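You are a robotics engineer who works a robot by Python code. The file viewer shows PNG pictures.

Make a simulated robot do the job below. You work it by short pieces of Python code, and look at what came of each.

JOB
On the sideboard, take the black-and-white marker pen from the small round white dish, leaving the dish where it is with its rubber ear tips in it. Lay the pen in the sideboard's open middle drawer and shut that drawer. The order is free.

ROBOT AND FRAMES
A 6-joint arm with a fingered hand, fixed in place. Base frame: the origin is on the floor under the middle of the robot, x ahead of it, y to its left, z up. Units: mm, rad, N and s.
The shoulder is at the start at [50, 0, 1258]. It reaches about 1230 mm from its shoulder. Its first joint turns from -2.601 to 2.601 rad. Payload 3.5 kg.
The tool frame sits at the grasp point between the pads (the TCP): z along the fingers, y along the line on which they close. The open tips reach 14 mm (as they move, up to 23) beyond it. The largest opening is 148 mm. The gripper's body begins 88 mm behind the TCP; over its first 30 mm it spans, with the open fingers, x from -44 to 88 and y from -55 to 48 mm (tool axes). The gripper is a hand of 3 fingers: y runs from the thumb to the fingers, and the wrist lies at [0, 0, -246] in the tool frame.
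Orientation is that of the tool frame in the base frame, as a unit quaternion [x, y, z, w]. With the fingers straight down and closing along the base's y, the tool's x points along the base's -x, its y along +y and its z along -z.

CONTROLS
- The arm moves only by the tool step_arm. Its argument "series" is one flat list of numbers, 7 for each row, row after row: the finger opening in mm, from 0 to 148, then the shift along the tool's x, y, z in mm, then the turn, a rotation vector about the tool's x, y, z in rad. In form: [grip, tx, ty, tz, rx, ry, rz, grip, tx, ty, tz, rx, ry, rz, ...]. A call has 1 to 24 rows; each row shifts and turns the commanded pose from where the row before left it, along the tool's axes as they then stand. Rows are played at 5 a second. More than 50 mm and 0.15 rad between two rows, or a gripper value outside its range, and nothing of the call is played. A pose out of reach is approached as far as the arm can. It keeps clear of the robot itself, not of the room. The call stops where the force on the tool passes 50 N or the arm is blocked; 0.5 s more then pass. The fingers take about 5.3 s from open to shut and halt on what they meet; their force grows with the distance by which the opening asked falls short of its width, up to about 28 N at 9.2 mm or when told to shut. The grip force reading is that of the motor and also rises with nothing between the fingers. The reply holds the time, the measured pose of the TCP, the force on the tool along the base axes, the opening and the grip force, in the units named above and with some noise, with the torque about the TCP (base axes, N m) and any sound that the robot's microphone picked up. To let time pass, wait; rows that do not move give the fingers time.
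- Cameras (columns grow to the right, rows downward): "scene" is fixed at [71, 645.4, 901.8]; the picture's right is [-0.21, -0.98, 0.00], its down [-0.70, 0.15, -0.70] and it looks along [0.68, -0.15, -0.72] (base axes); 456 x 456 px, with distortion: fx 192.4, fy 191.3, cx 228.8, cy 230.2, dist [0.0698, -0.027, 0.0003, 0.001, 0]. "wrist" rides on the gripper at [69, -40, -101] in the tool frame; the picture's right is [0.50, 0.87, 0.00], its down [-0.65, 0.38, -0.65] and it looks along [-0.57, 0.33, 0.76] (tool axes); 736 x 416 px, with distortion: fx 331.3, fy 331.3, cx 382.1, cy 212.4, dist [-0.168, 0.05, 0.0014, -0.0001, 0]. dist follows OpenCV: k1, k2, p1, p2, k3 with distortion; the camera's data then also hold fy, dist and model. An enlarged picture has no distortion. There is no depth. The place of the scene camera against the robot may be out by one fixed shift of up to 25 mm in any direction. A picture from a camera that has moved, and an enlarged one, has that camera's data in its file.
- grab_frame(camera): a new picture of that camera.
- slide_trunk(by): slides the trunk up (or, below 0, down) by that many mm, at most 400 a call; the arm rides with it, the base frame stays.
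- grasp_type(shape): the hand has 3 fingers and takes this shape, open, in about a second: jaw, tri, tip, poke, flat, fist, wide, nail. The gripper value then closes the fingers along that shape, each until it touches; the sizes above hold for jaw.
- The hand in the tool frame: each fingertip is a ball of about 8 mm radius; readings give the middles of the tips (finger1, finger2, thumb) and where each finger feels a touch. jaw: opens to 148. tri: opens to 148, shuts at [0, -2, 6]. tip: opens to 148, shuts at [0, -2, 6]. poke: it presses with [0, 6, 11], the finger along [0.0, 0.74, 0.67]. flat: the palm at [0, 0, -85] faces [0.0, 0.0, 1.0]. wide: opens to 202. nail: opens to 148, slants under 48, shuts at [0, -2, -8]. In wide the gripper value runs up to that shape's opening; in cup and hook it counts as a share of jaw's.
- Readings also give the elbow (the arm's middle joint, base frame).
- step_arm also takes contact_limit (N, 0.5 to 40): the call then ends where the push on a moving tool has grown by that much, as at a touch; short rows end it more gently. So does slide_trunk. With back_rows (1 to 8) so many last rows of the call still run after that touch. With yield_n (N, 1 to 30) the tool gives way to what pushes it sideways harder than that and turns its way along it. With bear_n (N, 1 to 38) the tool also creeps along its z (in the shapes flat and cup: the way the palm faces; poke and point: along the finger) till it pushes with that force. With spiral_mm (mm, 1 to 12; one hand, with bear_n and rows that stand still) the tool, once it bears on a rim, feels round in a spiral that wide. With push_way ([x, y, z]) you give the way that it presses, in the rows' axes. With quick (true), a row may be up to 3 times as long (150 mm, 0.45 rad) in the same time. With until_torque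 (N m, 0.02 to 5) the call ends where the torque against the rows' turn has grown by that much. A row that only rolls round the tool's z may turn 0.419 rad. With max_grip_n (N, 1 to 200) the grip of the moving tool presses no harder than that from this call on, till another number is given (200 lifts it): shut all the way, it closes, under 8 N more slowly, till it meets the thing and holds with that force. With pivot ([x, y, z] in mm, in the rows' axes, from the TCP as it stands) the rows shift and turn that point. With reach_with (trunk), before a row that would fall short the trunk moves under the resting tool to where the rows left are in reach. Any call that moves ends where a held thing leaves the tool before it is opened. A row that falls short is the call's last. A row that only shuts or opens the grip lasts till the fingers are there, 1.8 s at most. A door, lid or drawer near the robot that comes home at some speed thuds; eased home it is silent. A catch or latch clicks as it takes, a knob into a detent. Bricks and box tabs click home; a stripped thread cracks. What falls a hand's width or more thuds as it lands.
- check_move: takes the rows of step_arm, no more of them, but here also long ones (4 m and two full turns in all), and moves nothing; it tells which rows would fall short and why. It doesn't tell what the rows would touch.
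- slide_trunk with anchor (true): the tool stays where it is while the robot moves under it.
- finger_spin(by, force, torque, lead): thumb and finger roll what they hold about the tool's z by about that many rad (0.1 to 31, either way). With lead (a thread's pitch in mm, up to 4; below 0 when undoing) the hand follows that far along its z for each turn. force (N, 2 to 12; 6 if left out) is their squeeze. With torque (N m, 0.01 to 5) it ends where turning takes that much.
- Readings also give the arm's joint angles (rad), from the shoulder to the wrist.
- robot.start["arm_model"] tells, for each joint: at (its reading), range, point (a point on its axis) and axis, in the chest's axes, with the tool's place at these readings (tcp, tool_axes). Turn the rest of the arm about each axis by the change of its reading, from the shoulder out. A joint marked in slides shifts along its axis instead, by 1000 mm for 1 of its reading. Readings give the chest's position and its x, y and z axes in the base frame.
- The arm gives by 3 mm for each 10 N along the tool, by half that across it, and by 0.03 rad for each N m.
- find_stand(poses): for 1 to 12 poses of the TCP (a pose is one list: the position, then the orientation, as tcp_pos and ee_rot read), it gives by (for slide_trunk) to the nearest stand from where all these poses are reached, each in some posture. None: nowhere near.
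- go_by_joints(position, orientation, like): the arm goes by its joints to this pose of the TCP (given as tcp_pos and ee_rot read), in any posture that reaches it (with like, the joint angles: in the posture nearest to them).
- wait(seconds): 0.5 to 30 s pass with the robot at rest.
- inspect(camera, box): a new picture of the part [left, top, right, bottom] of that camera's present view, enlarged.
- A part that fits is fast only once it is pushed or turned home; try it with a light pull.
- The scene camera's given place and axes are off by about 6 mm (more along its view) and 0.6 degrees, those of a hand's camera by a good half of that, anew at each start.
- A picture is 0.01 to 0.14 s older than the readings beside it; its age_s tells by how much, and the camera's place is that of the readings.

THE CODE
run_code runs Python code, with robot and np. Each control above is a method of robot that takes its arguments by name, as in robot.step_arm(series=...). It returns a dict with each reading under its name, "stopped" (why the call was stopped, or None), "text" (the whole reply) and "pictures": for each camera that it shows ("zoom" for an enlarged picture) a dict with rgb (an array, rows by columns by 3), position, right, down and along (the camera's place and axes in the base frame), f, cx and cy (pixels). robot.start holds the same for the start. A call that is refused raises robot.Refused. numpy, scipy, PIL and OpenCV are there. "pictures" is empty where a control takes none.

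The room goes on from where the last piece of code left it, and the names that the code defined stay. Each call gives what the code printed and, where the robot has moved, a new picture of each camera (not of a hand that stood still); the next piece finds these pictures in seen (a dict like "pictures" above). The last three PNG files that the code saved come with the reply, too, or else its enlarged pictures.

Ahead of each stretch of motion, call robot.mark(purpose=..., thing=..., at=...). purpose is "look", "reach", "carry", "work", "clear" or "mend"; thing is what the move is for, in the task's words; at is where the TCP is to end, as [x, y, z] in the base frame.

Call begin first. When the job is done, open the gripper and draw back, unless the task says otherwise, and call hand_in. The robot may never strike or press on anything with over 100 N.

Request:
begin()

```text
The code runs in /workdir/runs/start0.
time: 0.0
tcp_pos: [-131.8, 564.1, 1010.6]
ee_rot: [0.0, 1.0, 0.0, -0.002]
wrist_force: [0.0, 0.3, -0.7]
torque: [0.01, 0.05, 0.01]
gripper_width: 148.0
gripper_force: 0.0
shape: jaw
fingertips: [[70.2, 40.0, 5.6], [-70.9, 40.8, 5.8], [-0.9, -81.2, 6.0]]
joint angles: [-1.881, 0.0, 0.089, 0.063, 0.002, -1.571, 0.311]
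elbow: [-100.0, 469.2, 1256.4]
trunk travel left (down, up): [-773.0, 197.0]
chest position: [0.9, 0.9, 1257.7]
chest axes: [[1.0, 0.0, 0.0001], [0.0, 1.0, -0.0001], [-0.0001, 0.0001, 1.0]]
at 0 s; pictures: scene, wrist
```

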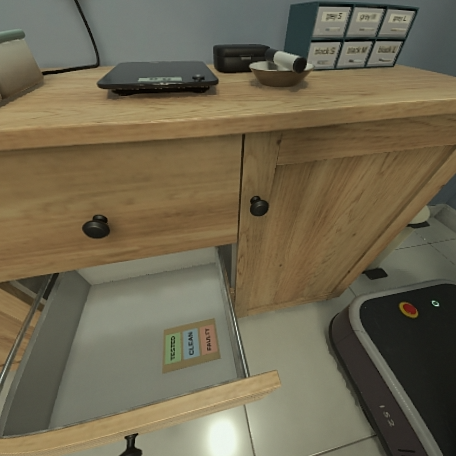

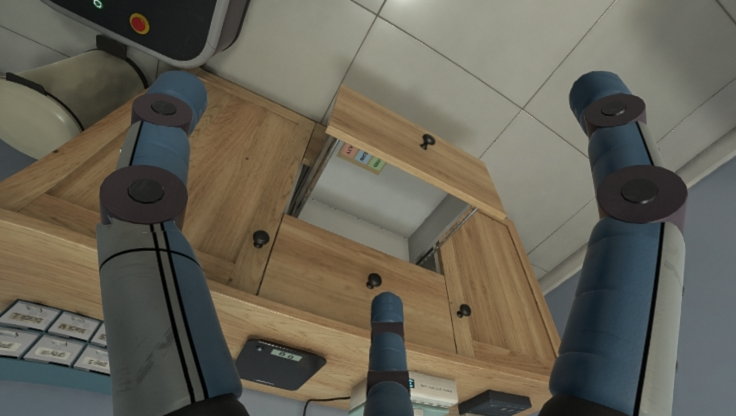

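```python
import json
s=robot.start
for k,v in s.items():
    if k=='pictures':
        for c,p in v.items():
            print(c,{kk:(vv if kk!='rgb' else vv.shape) for kk,vv in p.items()})
    else: print(k,v)
r=robot.inspect(camera='scene',box=[235,30,335,110])
print({kk:(vv if kk!='rgb' else vv.shape) for kk,vv in r['pictures']['zoom'].items()})
z_dish=r['pictures']['zoom']
```

```text
stopped None
text time: 0.0
tcp_pos: [-131.8, 564.1, 1010.6]
ee_rot: [0.0, 1.0, 0.0, -0.002]
wrist_force: [0.0, 0.3, -0.7]
torque: [0.01, 0.05, 0.01]
gripper_width: 148.0
gripper_force: 0.0
shape: jaw
fingertips: [[70.2, 40.0, 5.6], [-70.9, 40.8, 5.8], [-0.9, -81.2, 6.0]]
joint angles: [-1.881, 0.0, 0.089, 0.063, 0.002, -1.571, 0.311]
elbow: [-100.0, 469.2, 1256.4]
trunk travel left (down, up): [-773.0, 197.0]
chest position: [0.9, 0.9, 1257.7]
chest axes: [[1.0, 0.0, 0.0001], [0.0, 1.0, -0.0001], [-0.0001, 0.0001, 1.0]]
time 0.0
tcp_pos [-131.8, 564.1, 1010.6]
ee_rot [0.0, 1.0, 0.0, -0.002]
wrist_force [0.0, 0.3, -0.7]
torque [0.01, 0.05, 0.01]
gripper_width 148.0
gripper_force 0.0
shape jaw
fingertips [[70.2, 40.0, 5.6], [-70.9, 40.8, 5.8], [-0.9, -81.2, 6.0]]
joint angles [-1.881, 0.0, 0.089, 0.063, 0.002, -1.571, 0.311]
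elbow [-100.0, 469.2, 1256.4]
trunk travel left (down, up) [-773.0, 197.0]
chest position [0.9, 0.9, 1257.7]
chest axes [[1.0, 0.0, 0.0001], [0.0, 1.0, -0.0001], [-0.0001, 0.0001, 1.0]]
scene {'position': array([ 71. , 645.4, 901.8]), 'right': array([-0.2132, -0.977 ,  0.    ]), 'down': array([-0.7024,  0.1533, -0.6951]), 'along': array([ 0.6791, -0.1482, -0.719 ]), 'f': 192.4, 'cx': 228.8, 'cy': 230.2, 'fy': 191.3, 'dist': array([ 0.0698, -0.027 ,  0.0003,  0.001 ,  0.    ]), 'model': 'radial', 'age_s': 0.074, 'rgb': (456, 456, 3)}
wrist {'position': array([-200.3,  524.6, 1112. ]), 'right': array([-0.5004,  0.8658,  0.0018]), 'down': array([0.6552, 0.3773, 0.6543]), 'along': array([ 0.5658,  0.3286, -0.7562]), 'f': 331.3, 'cx': 382.1, 'cy': 212.4, 'fy': 331.3, 'dist': array([-1.68e-01,  5.00e-02,  1.40e-03, -1.00e-04,  0.00e+00]), 'model': 'radial', 'age_s': 0.034, 'rgb': (416, 736, 3)}
arm_model {'at': [-1.88164, 0.0, 0.08901, 0.06318, 0.00105, -1.56992, 0.31049], 'range': [[-2.56563, 2.56563], [0.0, 0.0], [0.0, 0.27925], [0.0, 0.27925], [-2.86234, 2.86234], [-2.00713, 2.00713], [-3.00197, 3.00197]], 'point': [[50.1, -0.2, -109.9], [50.1, -0.2, 0.1], [-75.0, 389.2, 0.1], [-100.4, 468.4, 0.2], [-100.4, 468.4, 0.2], [-131.0, 563.6, 0.2], [-131.1, 563.6, -64.8]], 'axis': [[-0.0001, 0.0001, -1.0], [0.0, 0.0, 0.0], [-0.3059, 0.9521, 0.0002], [-0.3059, 0.9521, 0.0002], [-0.3059, 0.9521, 0.0002], [0.9521, 0.3059, -0.0011], [-0.0014, 0.0006, -1.0]], 'slides': [False, False, True, True, False, False, False], 'tcp': [-131.4, 563.7, -245.5], 'tool_axes': [[-1.0, -0.0003, 0.0014], [-0.0003, 1.0, 0.0006], [-0.0014, 0.0006, -1.0]]}
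{'position': array([ 71. , 645.4, 901.8]), 'right': array([-0.2132, -0.977 ,  0.    ]), 'down': array([-0.7024,  0.1533, -0.6951]), 'along': array([ 0.6791, -0.1482, -0.719 ]), 'f': 906.9, 'cx': -27.2, 'cy': 958.6, 'age_s': 0.074, 'rgb': (456, 456, 3)}
at 0 s; pictures: 002_zoom.png
```

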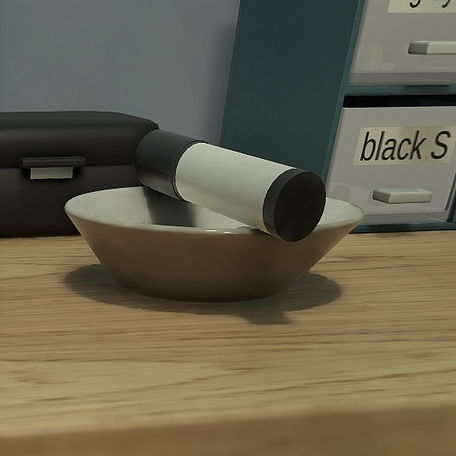

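```python
from PIL import Image
import cv2
S0=robot.start['pictures']['scene']; W0=robot.start['pictures']['wrist']
def save(p,name,k=1):
    im=Image.fromarray(p['rgb'] if isinstance(p,dict) else p)
    if k!=1: im=im.resize((int(im.width*k),int(im.height*k)),Image.LANCZOS)
    im.save(name)
save(S0,'s0.png',2.5); save(W0,'w0.png',2)
```

```text
at 0 s; pictures: s0.png, w0.png
```

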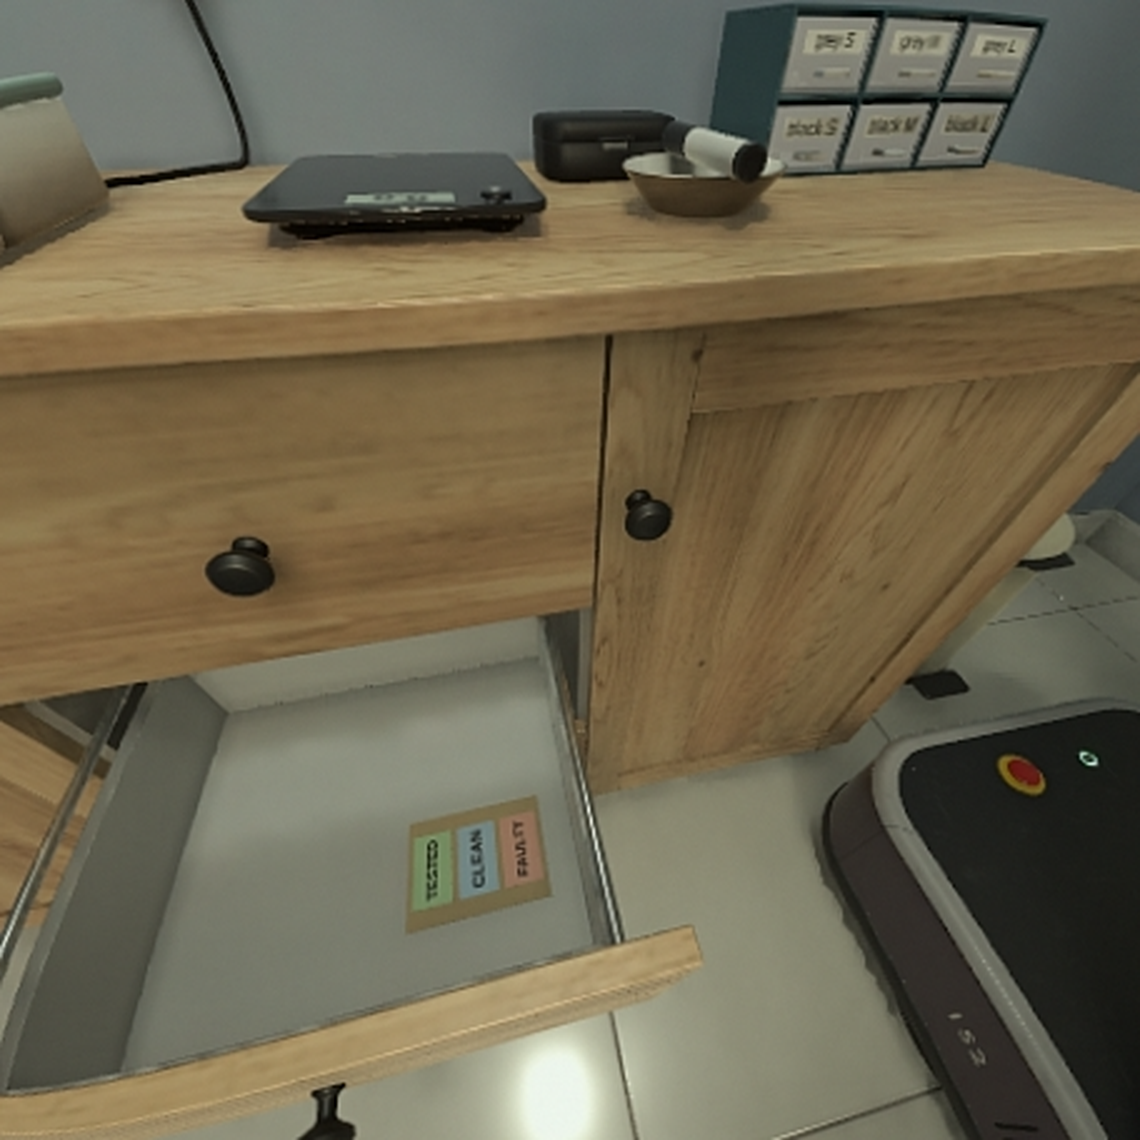

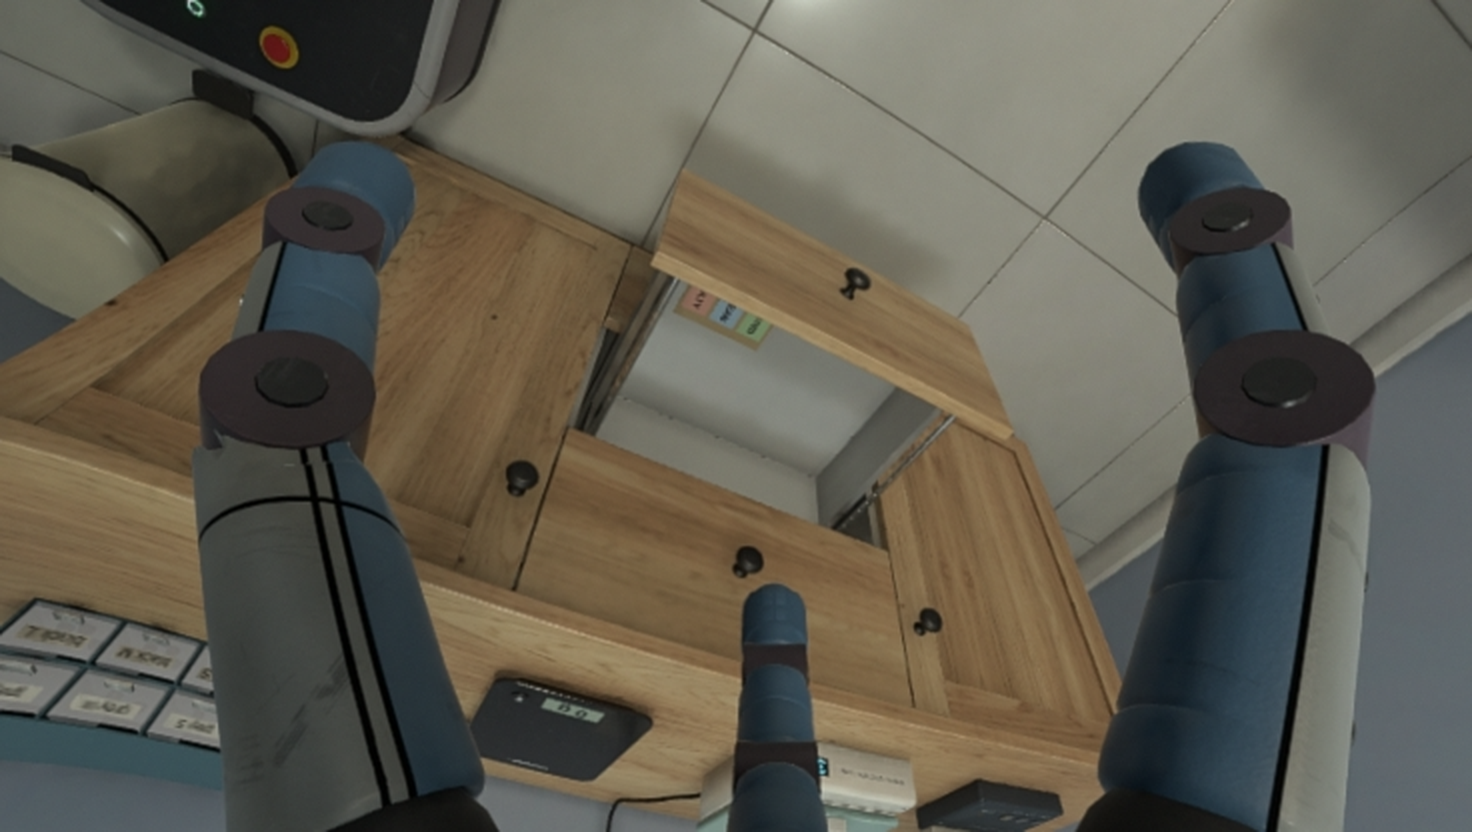

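```python
from scipy.spatial.transform import Rotation as R
np.set_printoptions(precision=1,suppress=True)
def Kd(p):
    K=np.array([[p['f'],0,p['cx']],[0,p.get('fy',p['f']),p['cy']],[0,0,1.]])
    d=np.array(p.get('dist',np.zeros(5)),float)
    return K,d
def Rm(p): return np.array([p['right'],p['down'],p['along']],float)
def ray(p,u,v):
    K,d=Kd(p)
    x=cv2.undistortPointsIter(np.array([[[u,v]]],float),K,d,None,None,(3,100,1e-9))[0,0]
    w=Rm(p).T@np.array([x[0],x[1],1.])
    return np.array(p['position'],float),w/np.linalg.norm(w)
def proj(p,X):
    K,d=Kd(p)
    X=np.atleast_2d(np.array(X,float))
    c=(X-p['position'])@Rm(p).T
    return cv2.projectPoints(c,np.zeros(3),np.zeros(3),K,d)[0][:,0]
def tri(*rays):
    A=np.zeros((3,3));b=np.zeros(3)
    for o,d in rays:
        M=np.eye(3)-np.outer(d,d);A+=M;b+=M@o
    X=np.linalg.solve(A,b)
    return X,[round(float(np.linalg.norm(np.cross(X-o,d))),1) for o,d in rays]
def onz(p,u,v,z):
    o,d=ray(p,u,v);return o+d*(z-o[2])/d[2]
def sp(u,v): return ray(S0,(u+.5)/2.5-.5,(v+.5)/2.5-.5)
def wp(u,v): return ray(W0,(u+.5)/2-.5,(v+.5)/2-.5)
pts={'topknob':((240,573),(748,559)),'doorknob':((647,519),(522,473)),
'topdr_BR':((592,607),(568,430)),'topdr_TR':((608,336),(516,589)),
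'front_TR_in':((693,926),(652,264)),'front_TR_out':((703,965),(657,252)),
'card_far_R':((537,797),(675,311)),'card_far_L':((411,823),(757,350)),
'estop':((1021,773),(278,46)),'led':((1088,759),(196,8)),
'dr_floor_back_L':((228,713),(816,476)),'dr_floor_back_R':((541,657),(620,397)),
'scale_btn':((496,192),(519,697)),'knot':((702,663),(493,316)),'scale_disp':((402,198),(572,710)),'midknob_stem':((328,1090),(847,293))}
for k,(a,b) in pts.items(): print(k,*tri(sp(*a),wp(*b)))
```

```text
topknob [243.7 758.2 737.9] [11.4, 11.4]
doorknob [295.6 544.1 689.9] [12.3, 12.3]
topdr_BR [329.8 572.9 571.9] [9.2, 9.2]
topdr_TR [286.9 576.1 812.5] [10.2, 10.2]
front_TR_in [104.2 571.5 551.1] [7.2, 7.2]
front_TR_out [ 88.1 571.7 552.7] [5.1, 5.1]
card_far_R [272.4 648.3 330.7] [8.3, 8.3]
card_far_L [297.9 795.4 281.9] [4.8, 4.8]
estop [191.6  71.1 296.5] [10.8, 10.8]
led [188.8 -13.2 305.6] [9.6, 9.6]
dr_floor_back_L [ 574.7 1099.2  169.8] [6.8, 6.8]
dr_floor_back_R [365.  621.6 449.3] [15.8, 15.8]
scale_btn [371.4 613.1 855.7] [5.8, 5.8]
knot [338.3 438.1 426.5] [11.2, 11.2]
scale_disp [359.4 657.8 857.9] [3.9, 3.9]
midknob_stem [ 92.1 810.5 411.7] [1.1, 1.1]
at 0 s; pictures: none, as the robot has not moved
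```

```python
def zoom(cam,box): return robot.inspect(camera=cam,box=[int(b) for b in box])['pictures']['zoom']
def mosaic(cam,base,k,nx,ny,margin=12):
    # high-res undistorted picture made of enlarged tiles
    H,W=base['rgb'].shape[:2]
    tiles=[]
    for j in range(ny):
        for i in range(nx):
            box=[max(0,i*W/nx-margin),max(0,j*H/ny-margin),min(W,(i+1)*W/nx+margin),min(H,(j+1)*H/ny+margin)]
            tiles.append(zoom(cam,box))
    f=base['f']*k
    xs=[];ys=[]
    for t in tiles:
        h,w=t['rgb'].shape[:2]
        xs+=[(-t['cx'])/t['f'],(w-t['cx'])/t['f']];ys+=[(-t['cy'])/t['f'],(h-t['cy'])/t['f']]
    cx=-min(xs)*f;cy=-min(ys)*f;WW=int((max(xs)-min(xs))*f);HH=int((max(ys)-min(ys))*f)
    acc=np.zeros((HH,WW,3));wt=np.zeros((HH,WW))
    for t in tiles:
        h,w=t['rgb'].shape[:2];s=f/t['f']
        M=np.array([[s,0,cx-s*t['cx']],[0,s,cy-s*t['cy']]])
        m=np.minimum.outer(np.minimum(np.arange(h),np.arange(h)[::-1]),np.minimum(np.arange(w),np.arange(w)[::-1])).astype(np.float32)
        m=np.clip(m-1,0,None)
        a=cv2.warpAffine(t['rgb'],M,(WW,HH),flags=cv2.INTER_CUBIC);mm=cv2.warpAffine(m,M,(WW,HH))
        acc+=a*mm[...,None];wt+=mm
    out=dict(tiles[0]);out.update(rgb=(acc/np.maximum(wt,1e-6)[...,None]).astype(np.uint8),f=f,cx=cx,cy=cy)
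    return out
SM=mosaic('scene',S0,3.2,4,4); WM0=mosaic('wrist',W0,2.2,3,3)
print(SM['rgb'].shape,WM0['rgb'].shape)
save(SM,'sm.png');save(WM0,'wm0.png')
```

```text
(1551, 1544, 3) (1057, 1910, 3)
at 0 s; pictures: sm.png, wm0.png
```

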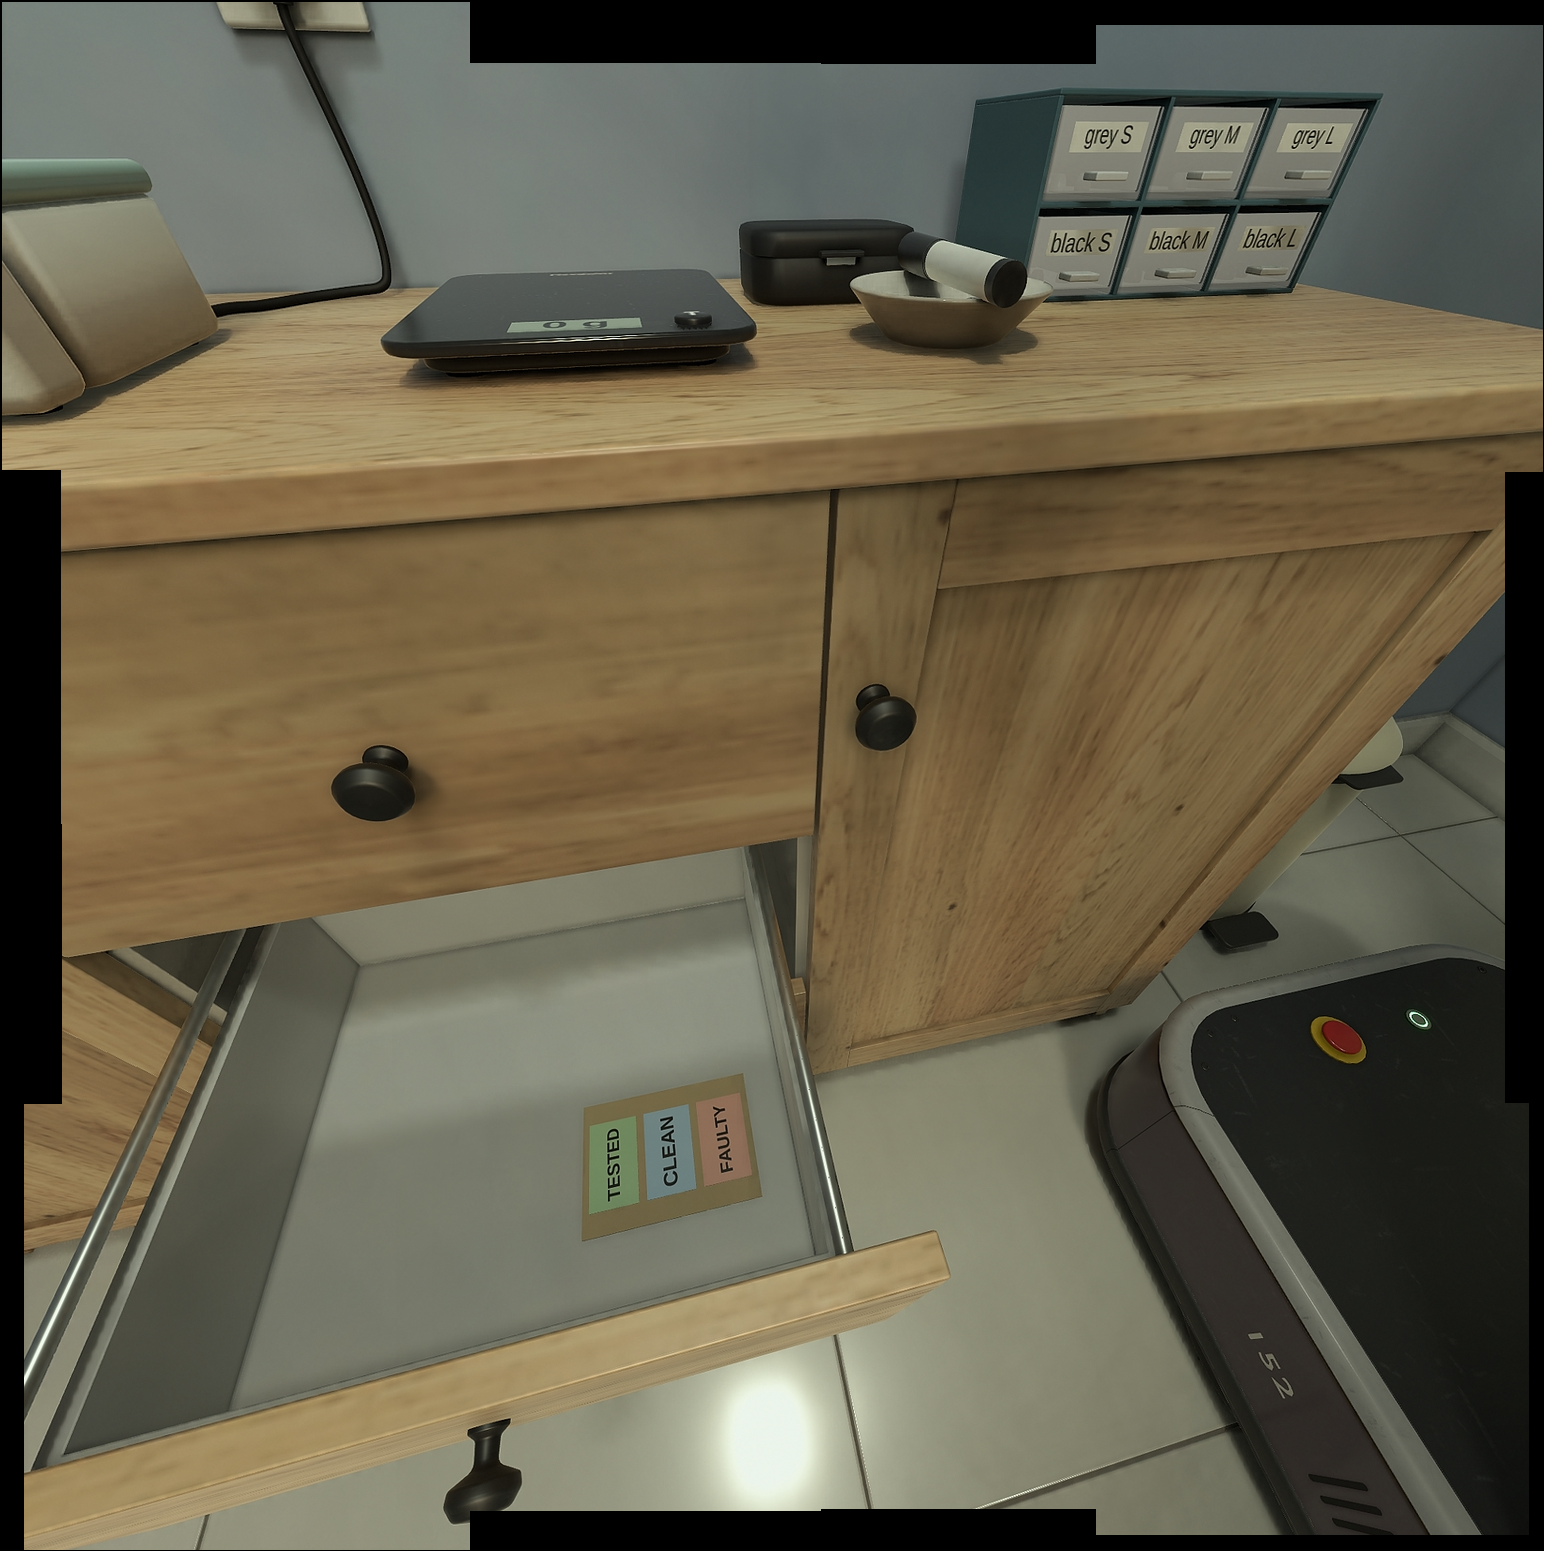

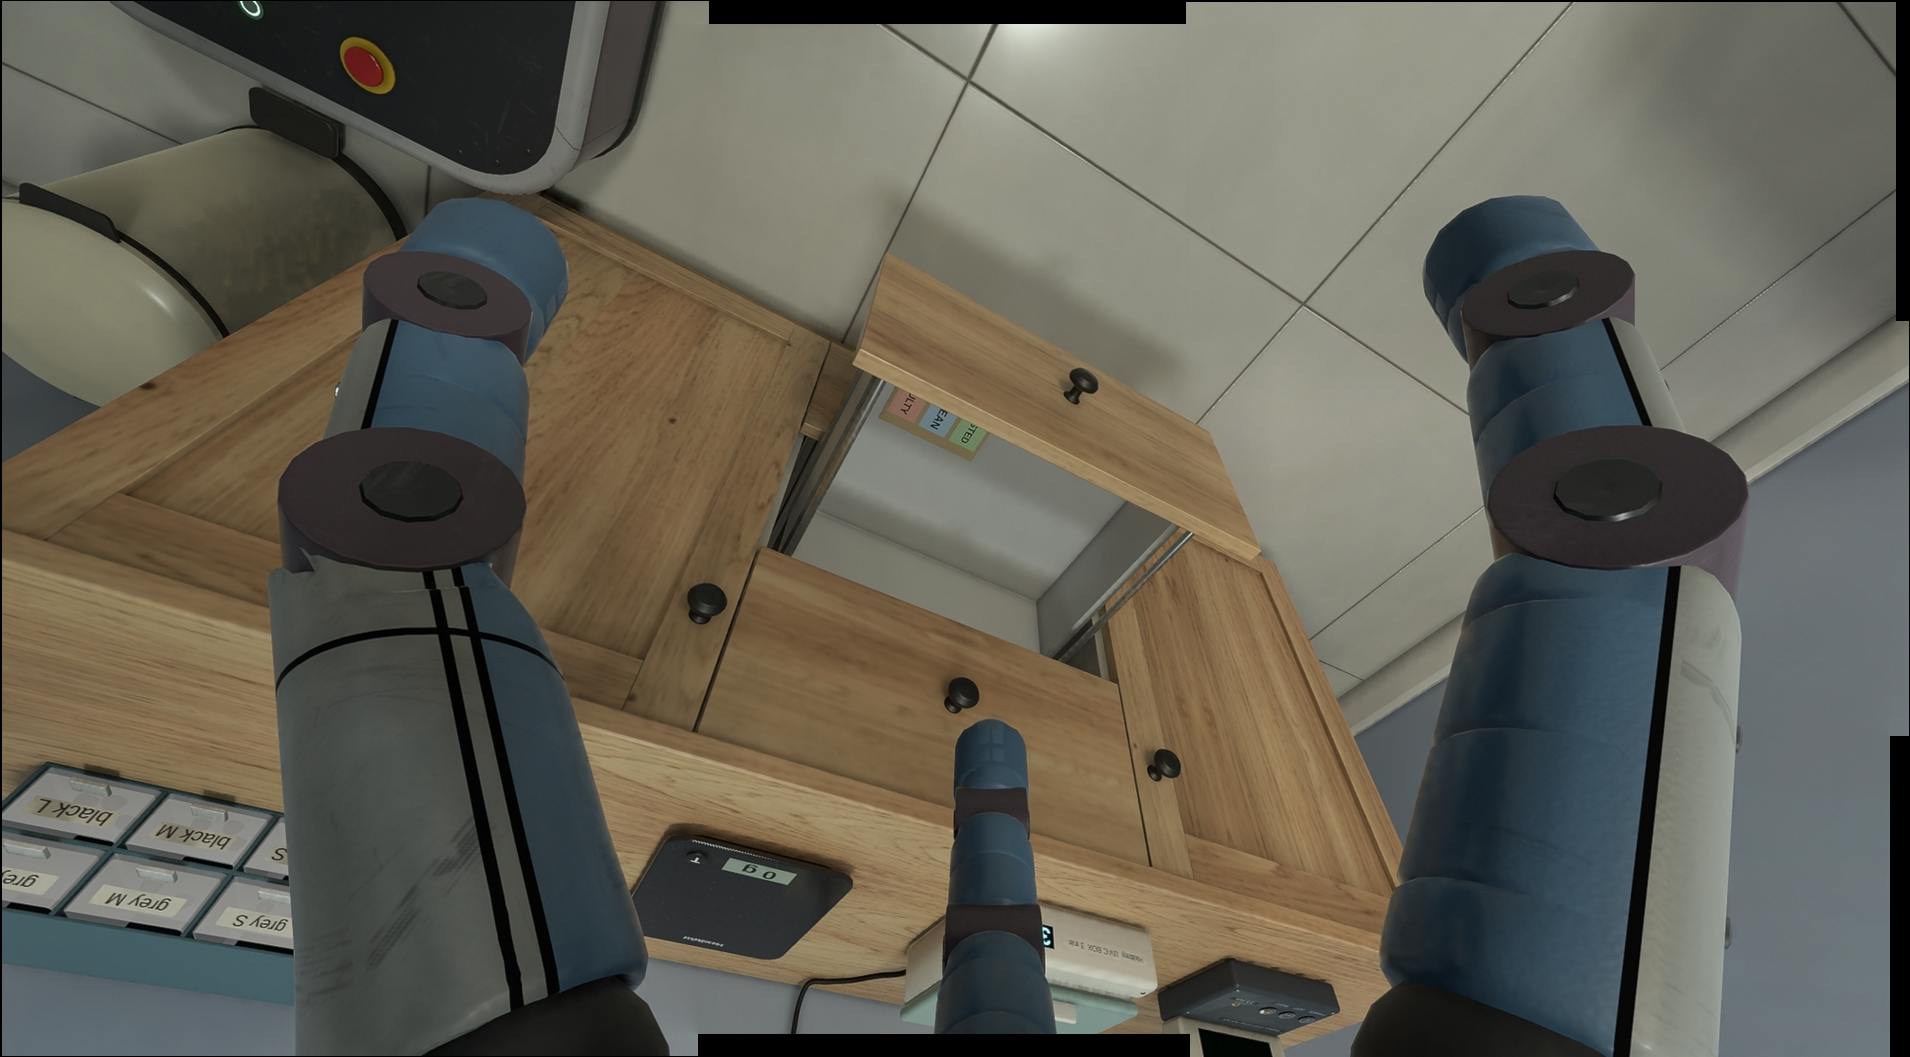

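```python
from scipy.optimize import least_squares
C={'topknob':((373,791),(962,692)),'doorknob':((885,722),(707,599)),'topdr_BR':((813,834),(762,548)),
'fin':((937,1231),(853,364)),'fout':((950,1277),(859,350)),'cardR':((743,1074),(879,416)),'cardL':((584,1108),(971,461)),
'estop':((1342,1037),(363,67)),'led':((1418,1019),(250,7)),'backL':((360,965),(1036,600)),'btn':((693,316),(696,859)),
'knot':((952,906),(672,420)),'knot2':((1440,660),(148,385)),'d1':((507,333),(797,873)),'d2':((643,327),(731,857)),'d3':((640,318),(721,870)),'d4':((512,322),(788,886)),
'rail':((938,589),(643,660)),'railR':((1490,531),(122,493)),'cabBR':((1292,292),(47,762)),'tile':((878,1540),(968,80)),
'bL':((1269,238),(75,812)),'bM':((1178,241),(197,838)),'gM':((1214,136),(138,903))}
def adj(p,dt,dr):
    q=dict(p);Rr=R.from_rotvec(dr).as_matrix()
    q['position']=np.array(p['position'])+dt
    for k in('right','down','along'): q[k]=Rr@np.array(p[k])
    return q
names=list(C);X0=np.array([tri(ray(SM,*C[n][0]),ray(WM0,*C[n][1]))[0] for n in names])
X0[names.index('backL')]=[400,900,380]
def res(x):
    a=adj(SM,x[:3],x[3:6]);b=adj(WM0,x[6:9],x[9:12]);X=x[12:].reshape(-1,3);P=dict(zip(names,X))
    r=[(proj(a,X)-[C[n][0] for n in names]).ravel()/1.5,(proj(b,X)-[C[n][1] for n in names]).ravel()/1.5,x[:3]/14,x[3:6]/.008,x[6:9]/2.5,x[9:12]/.004]
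    r.append([P['tile'][2],P['cardR'][2]-P['cardL'][2],P['cardR'][2]-P['backL'][2],P['rail'][2]-P['railR'][2],P['fin'][2]-P['fout'][2],(P['topdr_BR'][2]-P['fout'][2]-3)/2,P['d1'][2]-P['d2'][2],P['d1'][2]-P['d3'][2],P['d1'][2]-P['d4'][2],P['bL'][2]-P['bM'][2]])
    return np.concatenate(r)
o=least_squares(res,np.r_[np.zeros(12),X0.ravel()],x_scale='jac')
x=o.x;print(x[:3],np.degrees(x[3:6]),x[6:9],np.degrees(x[9:12]),o.cost)
for n,X in zip(names,x[12:].reshape(-1,3)):print(n,X)
SA=adj(SM,x[:3],x[3:6]);WA=adj(WM0,x[6:9],x[9:12]);ZA=adj(z_dish,x[:3],x[3:6]);x_ba=x.copy()
```

```text
[ -0.8   4.8 -23.6] [0.1 0.3 0.4] [ 0.  -0.2  0.6] [-0.1 -0.1 -0.1] 6.996466158339207
topknob [279.1 781.7 694.9]
doorknob [313.7 544.6 662.8]
topdr_BR [335.5 576.6 552.1]
fin [104.  575.8 548.5]
fout [ 87.9 576.1 548.6]
cardR [259.7 648.5 346.9]
cardL [260.4 777.4 347. ]
estop [199.9  59.2 268.6]
led [200.6 -36.3 264.2]
backL [432.1 986.  346.9]
btn [440.4 618.3 823.5]
knot [344.5 440.6 405.9]
knot2 [335.5 124.  629.4]
d1 [425.7 702.4 822.2]
d2 [424.6 642.9 822.5]
d3 [452.8 643.  821.9]
d4 [452.5 703.  822.2]
rail [337.3 516.5 725.5]
railR [336.2 176.8 725.3]
cabBR [573.  155.6 804.4]
tile [-48.3 592.2   0. ]
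bL [573.2 194.9 834.9]
bM [572.  269.3 835.1]
gM [574.2 267.  884.4]
at 0 s; pictures: none, as the robot has not moved
```

```python
def onx(p,u,v,x):
    o,d=ray(p,u,v);return o+d*(x-o[0])/d[0]
for zt in (800,803,806):
    print('zt',zt,'dish foot front',onz(ZA,205,302,zt),'L',onz(ZA,118,283,zt),'R',onz(ZA,295,283,zt))
    print('  edge',onz(SA,100,484,zt),onz(SA,1400,391,zt),onz(WA,640,741,zt),onz(WA,1300,925,zt))
    print('  case',onz(SA,755,304,zt),'cab',onz(SA,1040,301,zt),onz(SA,1292,292,zt),'back',onz(SA,400,289,zt), 'scale',onz(SA,720,362,zt))
for zr in (822,826,830,834):
    print(zr,'rim L',onz(ZA,64,207,zr),'R',onz(ZA,364,213,zr),'front',onz(ZA,215,232,zr),'back',onz(ZA,130,187,zr))
    print('   pen near',onz(ZA,300,207,zr+10),'far',onz(ZA,158,158,zr+10))
print('left top of front',onz(WA,1262,552,549),onz(WA,1255,559,549))
print('mid knob',tri(ray(SA,483,1492),ray(WA,1083,381)),tri(ray(SA,488,1422),ray(WA,1074,396)))
print('bottom of front',onx(WA,886,252,88),onx(WA,1211,431,88))
```

```text
zt 800 dish foot front [469.2 474.  800. ] L [510.  495.8 800. ] R [494.7 424.1 800. ]
  edge [334.4 833.1 800. ] [340.2 299.4 800. ] [328.6 538.1 800. ] [ 323.4 1210.2  800. ]
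  case [637.5 555.  800. ] cab [605.4 343.5 800. ] [602.3 126.7 800. ] back [768.6 826.7 800. ] scale [463.9 604.  800. ]
zt 803 dish foot front [453.9 480.8 803. ] L [493.2 501.7 803. ] R [478.4 432.8 803. ]
  edge [324.3 826.1 803. ] [329.8 312.8 803. ] [323.5 538.  803. ] [ 318.3 1203.6  803. ]
  case [615.7 558.6 803. ] cab [584.9 355.3 803. ] [581.9 146.8 803. ] back [741.8 820.  803. ] scale [448.8 605.8 803. ]
zt 806 dish foot front [438.5 487.5 806. ] L [476.3 507.7 806. ] R [462.1 441.5 806. ]
  edge [314.1 819.1 806. ] [319.4 326.3 806. ] [318.4 537.9 806. ] [ 313.3 1197.   806. ]
  case [593.9 562.3 806. ] cab [564.3 367.1 806. ] [561.5 166.9 806. ] back [715.  813.2 806. ] scale [433.7 607.6 806. ]
822 rim L [535.2 513.5 822. ] R [494.5 400.5 822. ] front [464.7 476.2 822. ] back [587.9 467.  822. ]
   pen near [435.6 459.6 832. ] far [585.8 455.8 832. ]
826 rim L [502.1 523.3 826. ] R [464.3 418.3 826. ] front [436.6 488.6 826. ] back [551.  480.1 826. ]
   pen near [403.9 476.1 836. ] far [541.1 472.6 836. ]
830 rim L [469. 533. 830.] R [434.1 436.1 830. ] front [408.5 501.  830. ] back [514.2 493.1 830. ]
   pen near [372.3 492.6 840. ] far [496.5 489.5 840. ]
834 rim L [435.9 542.7 834. ] R [403.9 453.9 834. ] front [380.4 513.4 834. ] back [477.3 506.2 834. ]
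   pen near [340.6 509.2 844. ] far [451.8 506.3 844. ]
left top of front [  87.8 1027.3  549. ] [  98.6 1027.9  549. ]
mid knob (array([ 63.7, 800.1, 434.9]), [0.6, 0.6]) (array([ 88.1, 806.2, 422. ]), [0.5, 0.5])
bottom of front [ 88.  575.  320.1] [  88.  1032.9  312. ]
at 0 s; pictures: none, as the robot has not moved
```

```python
from scipy.spatial.transform import Slerp
DOWN=R.from_quat([0,1,0,0])
last=robot.start
def pose(r=None):
    r=r or last
    return np.array(r['tcp_pos'],float),R.from_quat(r['ee_rot'])
def rows_from(p,Q,targets):
    out=[]
    for g,p2,Q2 in targets:
        out+=[float(g)]+list(map(float,Q.inv().apply(np.array(p2)-p)))+list(map(float,(Q.inv()*Q2).as_rotvec()))
        p,Q=np.array(p2,float),Q2
    return out
p,Q=pose()
for T in ([(80,[485,474,1010],DOWN)],[(80,[485,474,930],DOWN)],[(80,[485,474,930],DOWN),(80,[485,474,846],DOWN)],[(80,[220,820,1010],DOWN),(80,[220,820,370],DOWN)]):
    print(robot.check_move(series=rows_from(p,Q,T))['text']);print('--')
print(robot.find_stand(poses=[[485,474,846,0,1,0,0]])['text'])
print(robot.find_stand(poses=[[485,474,846,0,1,0,0],[485,474,900,0,1,0,0]])['text'])
print(robot.find_stand(poses=[[220,820,370,0,1,0,0]])['text'])
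```

```text
every row is in reach
fingertips at the last pose, as now bent (base frame): [[414.0, 515.0, 1007.0], [556.0, 515.0, 1007.0], [485.0, 392.0, 1007.0]]
--
would fall short: row 1 (row 1: the arm can't take that pose from this posture; short by 617.0 mm and 0.0 rad; no clear posture reaches the last pose from here; with reach_with the robot looks for a place from which the rows are in reach)
fingertips at the last pose, as now bent (base frame): [[415.0, 515.0, 927.0], [557.0, 515.0, 927.0], [486.0, 392.0, 927.0]]
--
would fall short: row 1, 2 (row 1: the arm can't take that pose from this posture; short by 617.0 mm and 0.0 rad; no clear posture reaches the last pose from here; with reach_with the robot looks for a place from which the rows are in reach)
fingertips at the last pose, as now bent (base frame): [[415.0, 515.0, 843.0], [557.0, 515.0, 843.0], [486.0, 392.0, 843.0]]
--
would fall short: row 2 (row 2: the arm can't take that pose from this posture; short by 640.0 mm and 0.0 rad; no clear posture reaches the last pose from here; with reach_with the robot looks for a place from which the rows are in reach)
fingertips at the last pose, as now bent (base frame): [[151.0, 861.0, 366.0], [293.0, 861.0, 367.0], [222.0, 738.0, 367.0]]
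--
by: None
by: None
by: None
at 0 s; pictures: scene, wrist
```

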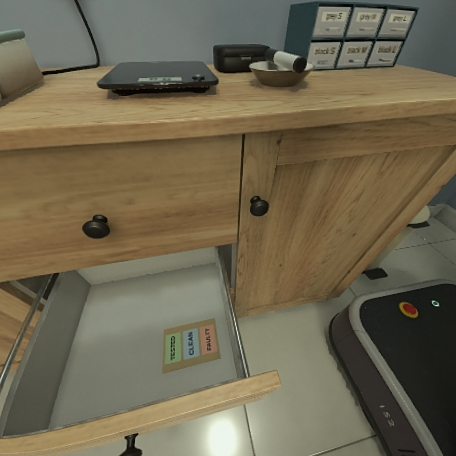

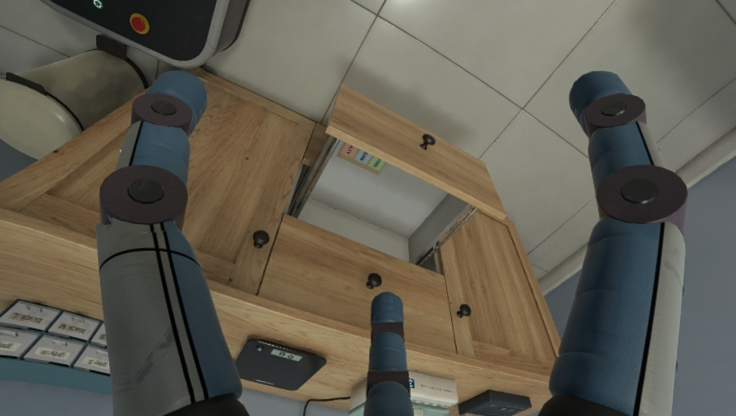

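```python
for dz in (2,5,10,20,30,45,60,-10,-30):
    print(dz,robot.check_move(series=[148,0,0,dz,0,0,0])['text'].split('\n')[0])
print(robot.check_move(series=[148,-20,0,10,0,0,0]*12)['text'].split('\n')[0])
for z in (1010.6,960.6,910.6,860.6): print(z,robot.find_stand(poses=[[485,474,z,0,1,0,0]])['text'])
```

```text
2 every row is in reach
5 would fall short: row 1 (row 1: the arm can't take that pose from this posture; short by 5.0 mm and 0.0 rad; no clear posture reaches the last pose from here; with reach_with the robot looks for a place from which the rows are in reach)
10 would fall short: row 1 (row 1: the arm can't take that pose from this posture; short by 10.0 mm and 0.0 rad; no clear posture reaches the last pose from here; with reach_with the robot looks for a place from which the rows are in reach)
20 would fall short: row 1 (row 1: the arm can't take that pose from this posture; short by 20.0 mm and 0.0 rad; no clear posture reaches the last pose from here; with reach_with the robot looks for a place from which the rows are in reach)
30 would fall short: row 1 (row 1: the arm can't take that pose from this posture; short by 30.0 mm and 0.0 rad; no clear posture reaches the last pose from here; with reach_with the robot looks for a place from which the rows are in reach)
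45 would fall short: row 1 (row 1: the arm can't take that pose from this posture; short by 44.0 mm and 0.0 rad; no clear posture reaches the last pose from here; with reach_with the robot looks for a place from which the rows are in reach)
60 would fall short: row 1 (row 1: the arm can't take that pose from this posture; short by 60.0 mm and 0.0 rad; no clear posture reaches the last pose from here; with reach_with the robot looks for a place from which the rows are in reach)
-10 would fall short: row 1 (row 1: the arm can't take that pose from this posture; short by 10.0 mm and 0.0 rad; no clear posture reaches the last pose from here; it does with the tool turned by [0.0, 0.262, 0.0] rad about the base axes; with reach_with the robot looks for a place from which the rows are in reach)
-30 would fall short: row 1 (row 1: the arm can't take that pose from this posture; short by 30.0 mm and 0.0 rad; no clear posture reaches the last pose from here; with reach_with the robot looks for a place from which the rows are in reach)
would fall short: row 1, 2, 3, 4, 5, 6, 7, 8, 9, 10, 11, 12 (row 1: the arm can't take that pose from this posture; short by 20.0 mm and 0.0 rad; no clear posture reaches the last pose from here; with reach_with the robot looks for a place from which the rows are in reach)
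1010.6 by: None
960.6 by: None
910.6 by: None
860.6 by: None
at 0 s; pictures: scene, wrist
```

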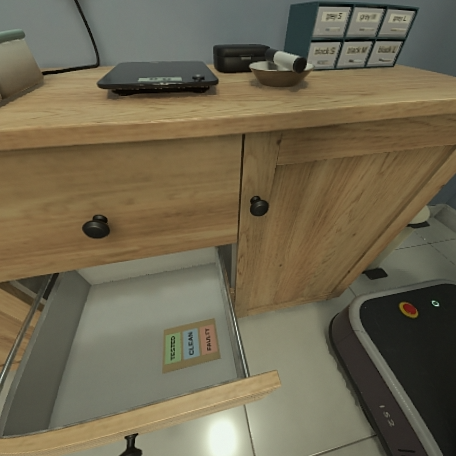

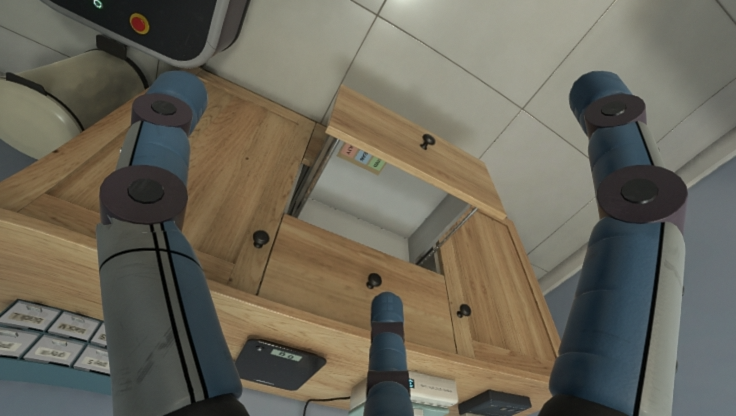

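```python
def show(r):
    global last
    last=r
    print({k:r[k] for k in r if k not in('text','pictures','chest axes','arm_model')})
def ease(n,ramp=0.3):
    t=(np.arange(n)+.5)/n
    v=np.sin(np.clip(np.minimum(t,1-t)/ramp,0,1)*np.pi/2)
    return np.cumsum(v)/v.sum()
def line(p2,Q2,g0,g1,n):
    p,Q=pose();sl=Slerp([0,1],R.concatenate([Q,Q2]))
    T=[(g0+(g1-g0)*(i+1)/n,p+(np.array(p2)-p)*s,sl(min(s,1))) for i,s in enumerate(ease(n))]
    return rows_from(p,Q,T)
tgt=[485,474,1010.6]
rows=line(tgt,DOWN,148,70,18)
print(robot.check_move(series=rows)['text'])
robot.mark(purpose='reach',thing='black-and-white marker pen',at=tgt)
show(robot.step_arm(series=rows))
W1=robot.grab_frame(camera='wrist')['pictures']['wrist']
WM1=mosaic('wrist',W1,2.2,3,3);save(WM1,'wm1.png')
```

```text
would fall short: row 10 (row 10: the arm can't take that pose from this posture; short by 11.0 mm and 0.0 rad; no clear posture reaches the last pose from here; with reach_with the robot looks for a place from which the rows are in reach)
fingertips at the last pose, as now bent (base frame): [[414.0, 515.0, 1008.0], [556.0, 515.0, 1008.0], [485.0, 392.0, 1008.0]]
{'stopped': None, 'time': 4.0, 'tcp_pos': [470.3, 477.1, 1011.3], 'ee_rot': [-0.001, 1.0, 0.0, -0.001], 'wrist_force': [0.1, 0.5, -0.3], 'torque': [-0.03, 0.0, 0.04], 'gripper_width': 72.4, 'gripper_force': 0.0, 'shape': 'jaw', 'fingertips': [[36.8, 21.2, 5.1], [-36.7, 21.4, 4.7], [0.0, -45.0, 6.6]], 'joint angles': [-0.848, 0.0, 0.108, 0.087, 0.0, -1.571, -0.724], 'elbow': [405.2, 401.7, 1258.3], 'out of reach, approached as far as the arm can': "row 17 (row 17: the arm can't take that pose from this posture; short by 10.0 mm and 0.0 rad)", "joints allow a turn about the tool's z of": [3.665, -2.269], 'trunk travel left (down, up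)': [-773.0, 197.0], 'chest position': [1.0, 0.9, 1257.7]}
at 4 s; pictures: scene, wrist, wm1.png
```

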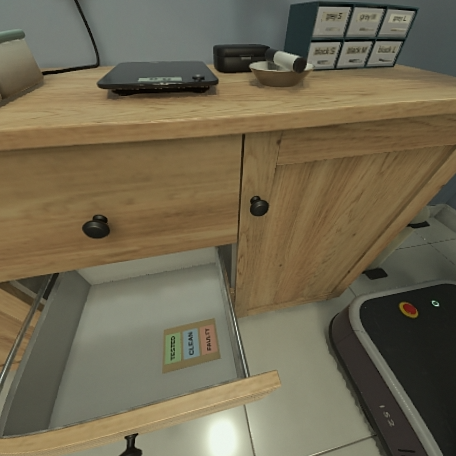

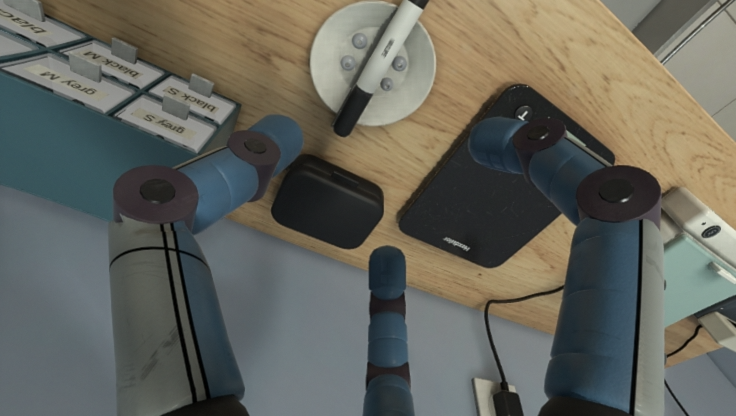

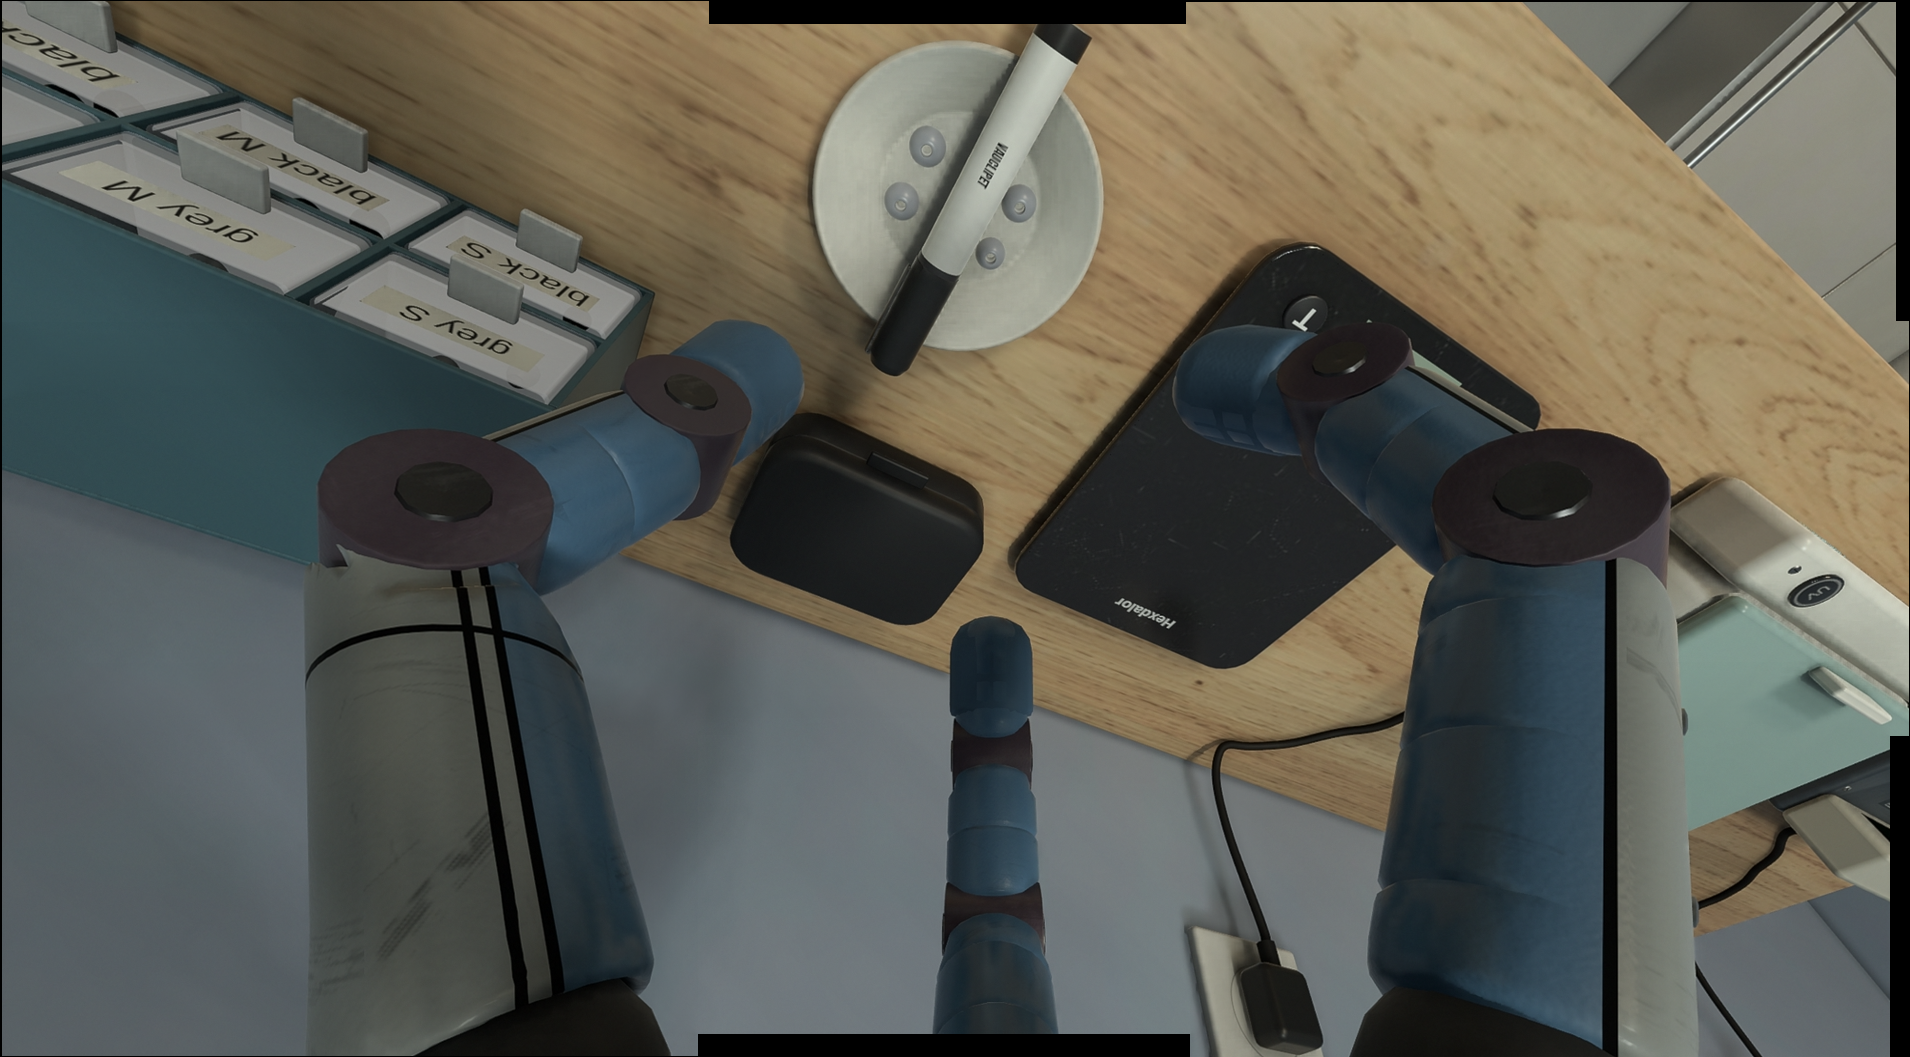

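```python
obs={n:{'S':C[n][0],'W0':C[n][1]} for n in C}
obs['btn']['W1']=(1305,318);obs['gM']['W1']=(177,211);obs['bM']['W1']=(297,168)
obs['hex']={'S':(581,273),'W0':(703,941),'W1':(1145,613)}
obs['gS']={'S':(1108,136),'W1':(456,333)}
obs['cabTL']={'S':(1058,89),'W1':(549,408)}
obs['d1']['W1']=(1463,382)
obs['cabX']={'S':(1140,203),'W1':(388,243),'W0':(232,872)}
obs['cabX2']={'S':(1238,202),'W1':(118,122),'W0':(113,847)}
cams={'S':SM,'W0':WM0,'W1':WM1}
def getcams(x): return {k:(adj(c,x[:3],x[3:6]) if k=='S' else adj(c,x[6:9],x[9:12])) for k,c in cams.items()}
def ba():
    names=list(obs);cs=getcams(x_ba)
    X0=np.array([tri(*[ray(cs[k],*uv) for k,uv in obs[n].items()])[0] for n in names])
    def res(x):
        cs=getcams(x);P=dict(zip(names,x[12:].reshape(-1,3)))
        r=[x[:3]/14,x[3:6]/.008,x[6:9]/2.5,x[9:12]/.004]
        for k in cs:
            nn=[n for n in names if k in obs[n]]
            r.append((proj(cs[k],[P[n] for n in nn])-[obs[n][k] for n in nn]).ravel()/1.5)
        r.append([P['tile'][2],P['cardR'][2]-P['cardL'][2],P['cardR'][2]-P['backL'][2],P['rail'][2]-P['railR'][2],P['fin'][2]-P['fout'][2],(P['topdr_BR'][2]-P['fout'][2]-3)/2,P['d1'][2]-P['d2'][2],P['d1'][2]-P['d3'][2],P['d1'][2]-P['d4'][2],P['bL'][2]-P['bM'][2],P['hex'][2]-P['d1'][2]])
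        return np.concatenate(r)
    o=least_squares(res,np.r_[x_ba[:12],X0.ravel()],x_scale='jac',loss='soft_l1',f_scale=2)
    x=o.x;print(x[:3],np.degrees(x[3:6]),x[6:9],np.degrees(x[9:12]),o.cost)
    return x,dict(zip(names,x[12:].reshape(-1,3)))
x_ba,P=ba()
for n in P:print(n,P[n])
zw1=zoom('wrist',[250,0,510,147]);save(zw1,'zw1.png',2)
zs1=zoom('scene',[245,35,321,111]);save(zs1,'zs1.png',2)
```

```text
[  2.4   3.9 -24.6] [0.1 0.4 0.2] [-0.1 -0.1  0.6] [-0.1 -0.1 -0.4] 15.093107760137292
topknob [286.9 782.9 689.5]
doorknob [317.2 542.3 660.2]
topdr_BR [338.9 574.4 549. ]
fin [106.3 574.5 545.5]
fout [ 90.1 574.8 545.6]
cardR [261.9 646.9 345.1]
cardL [263.  776.  345.1]
estop [200.4  54.5 264. ]
led [200.7 -41.7 259.3]
backL [435.7 984.  345. ]
btn [445.5 616.1 821.6]
knot [347.4 437.6 401.9]
knot2 [338.2 118.2 626. ]
d1 [432.4 700.7 819.9]
d2 [430.5 640.7 820.2]
d3 [458.9 640.7 819.6]
d4 [459.1 701.2 819.9]
rail [341.4 513.8 722.8]
railR [339.2 171.5 722.6]
cabBR [579.2 148.1 801.6]
tile [-47.3 591.6  -0. ]
bL [579.7 187.7 832.4]
bM [580.6 261.1 832.4]
gM [580.5 260.5 882.4]
hex [620.5 671.1 820. ]
gS [581.3 336.6 882.4]
cabTL [580.8 374.2 900.9]
cabX [580.7 299.5 851.6]
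cabX2 [581.3 223.5 850.9]
at 4 s; pictures: zw1.png, zs1.png
```

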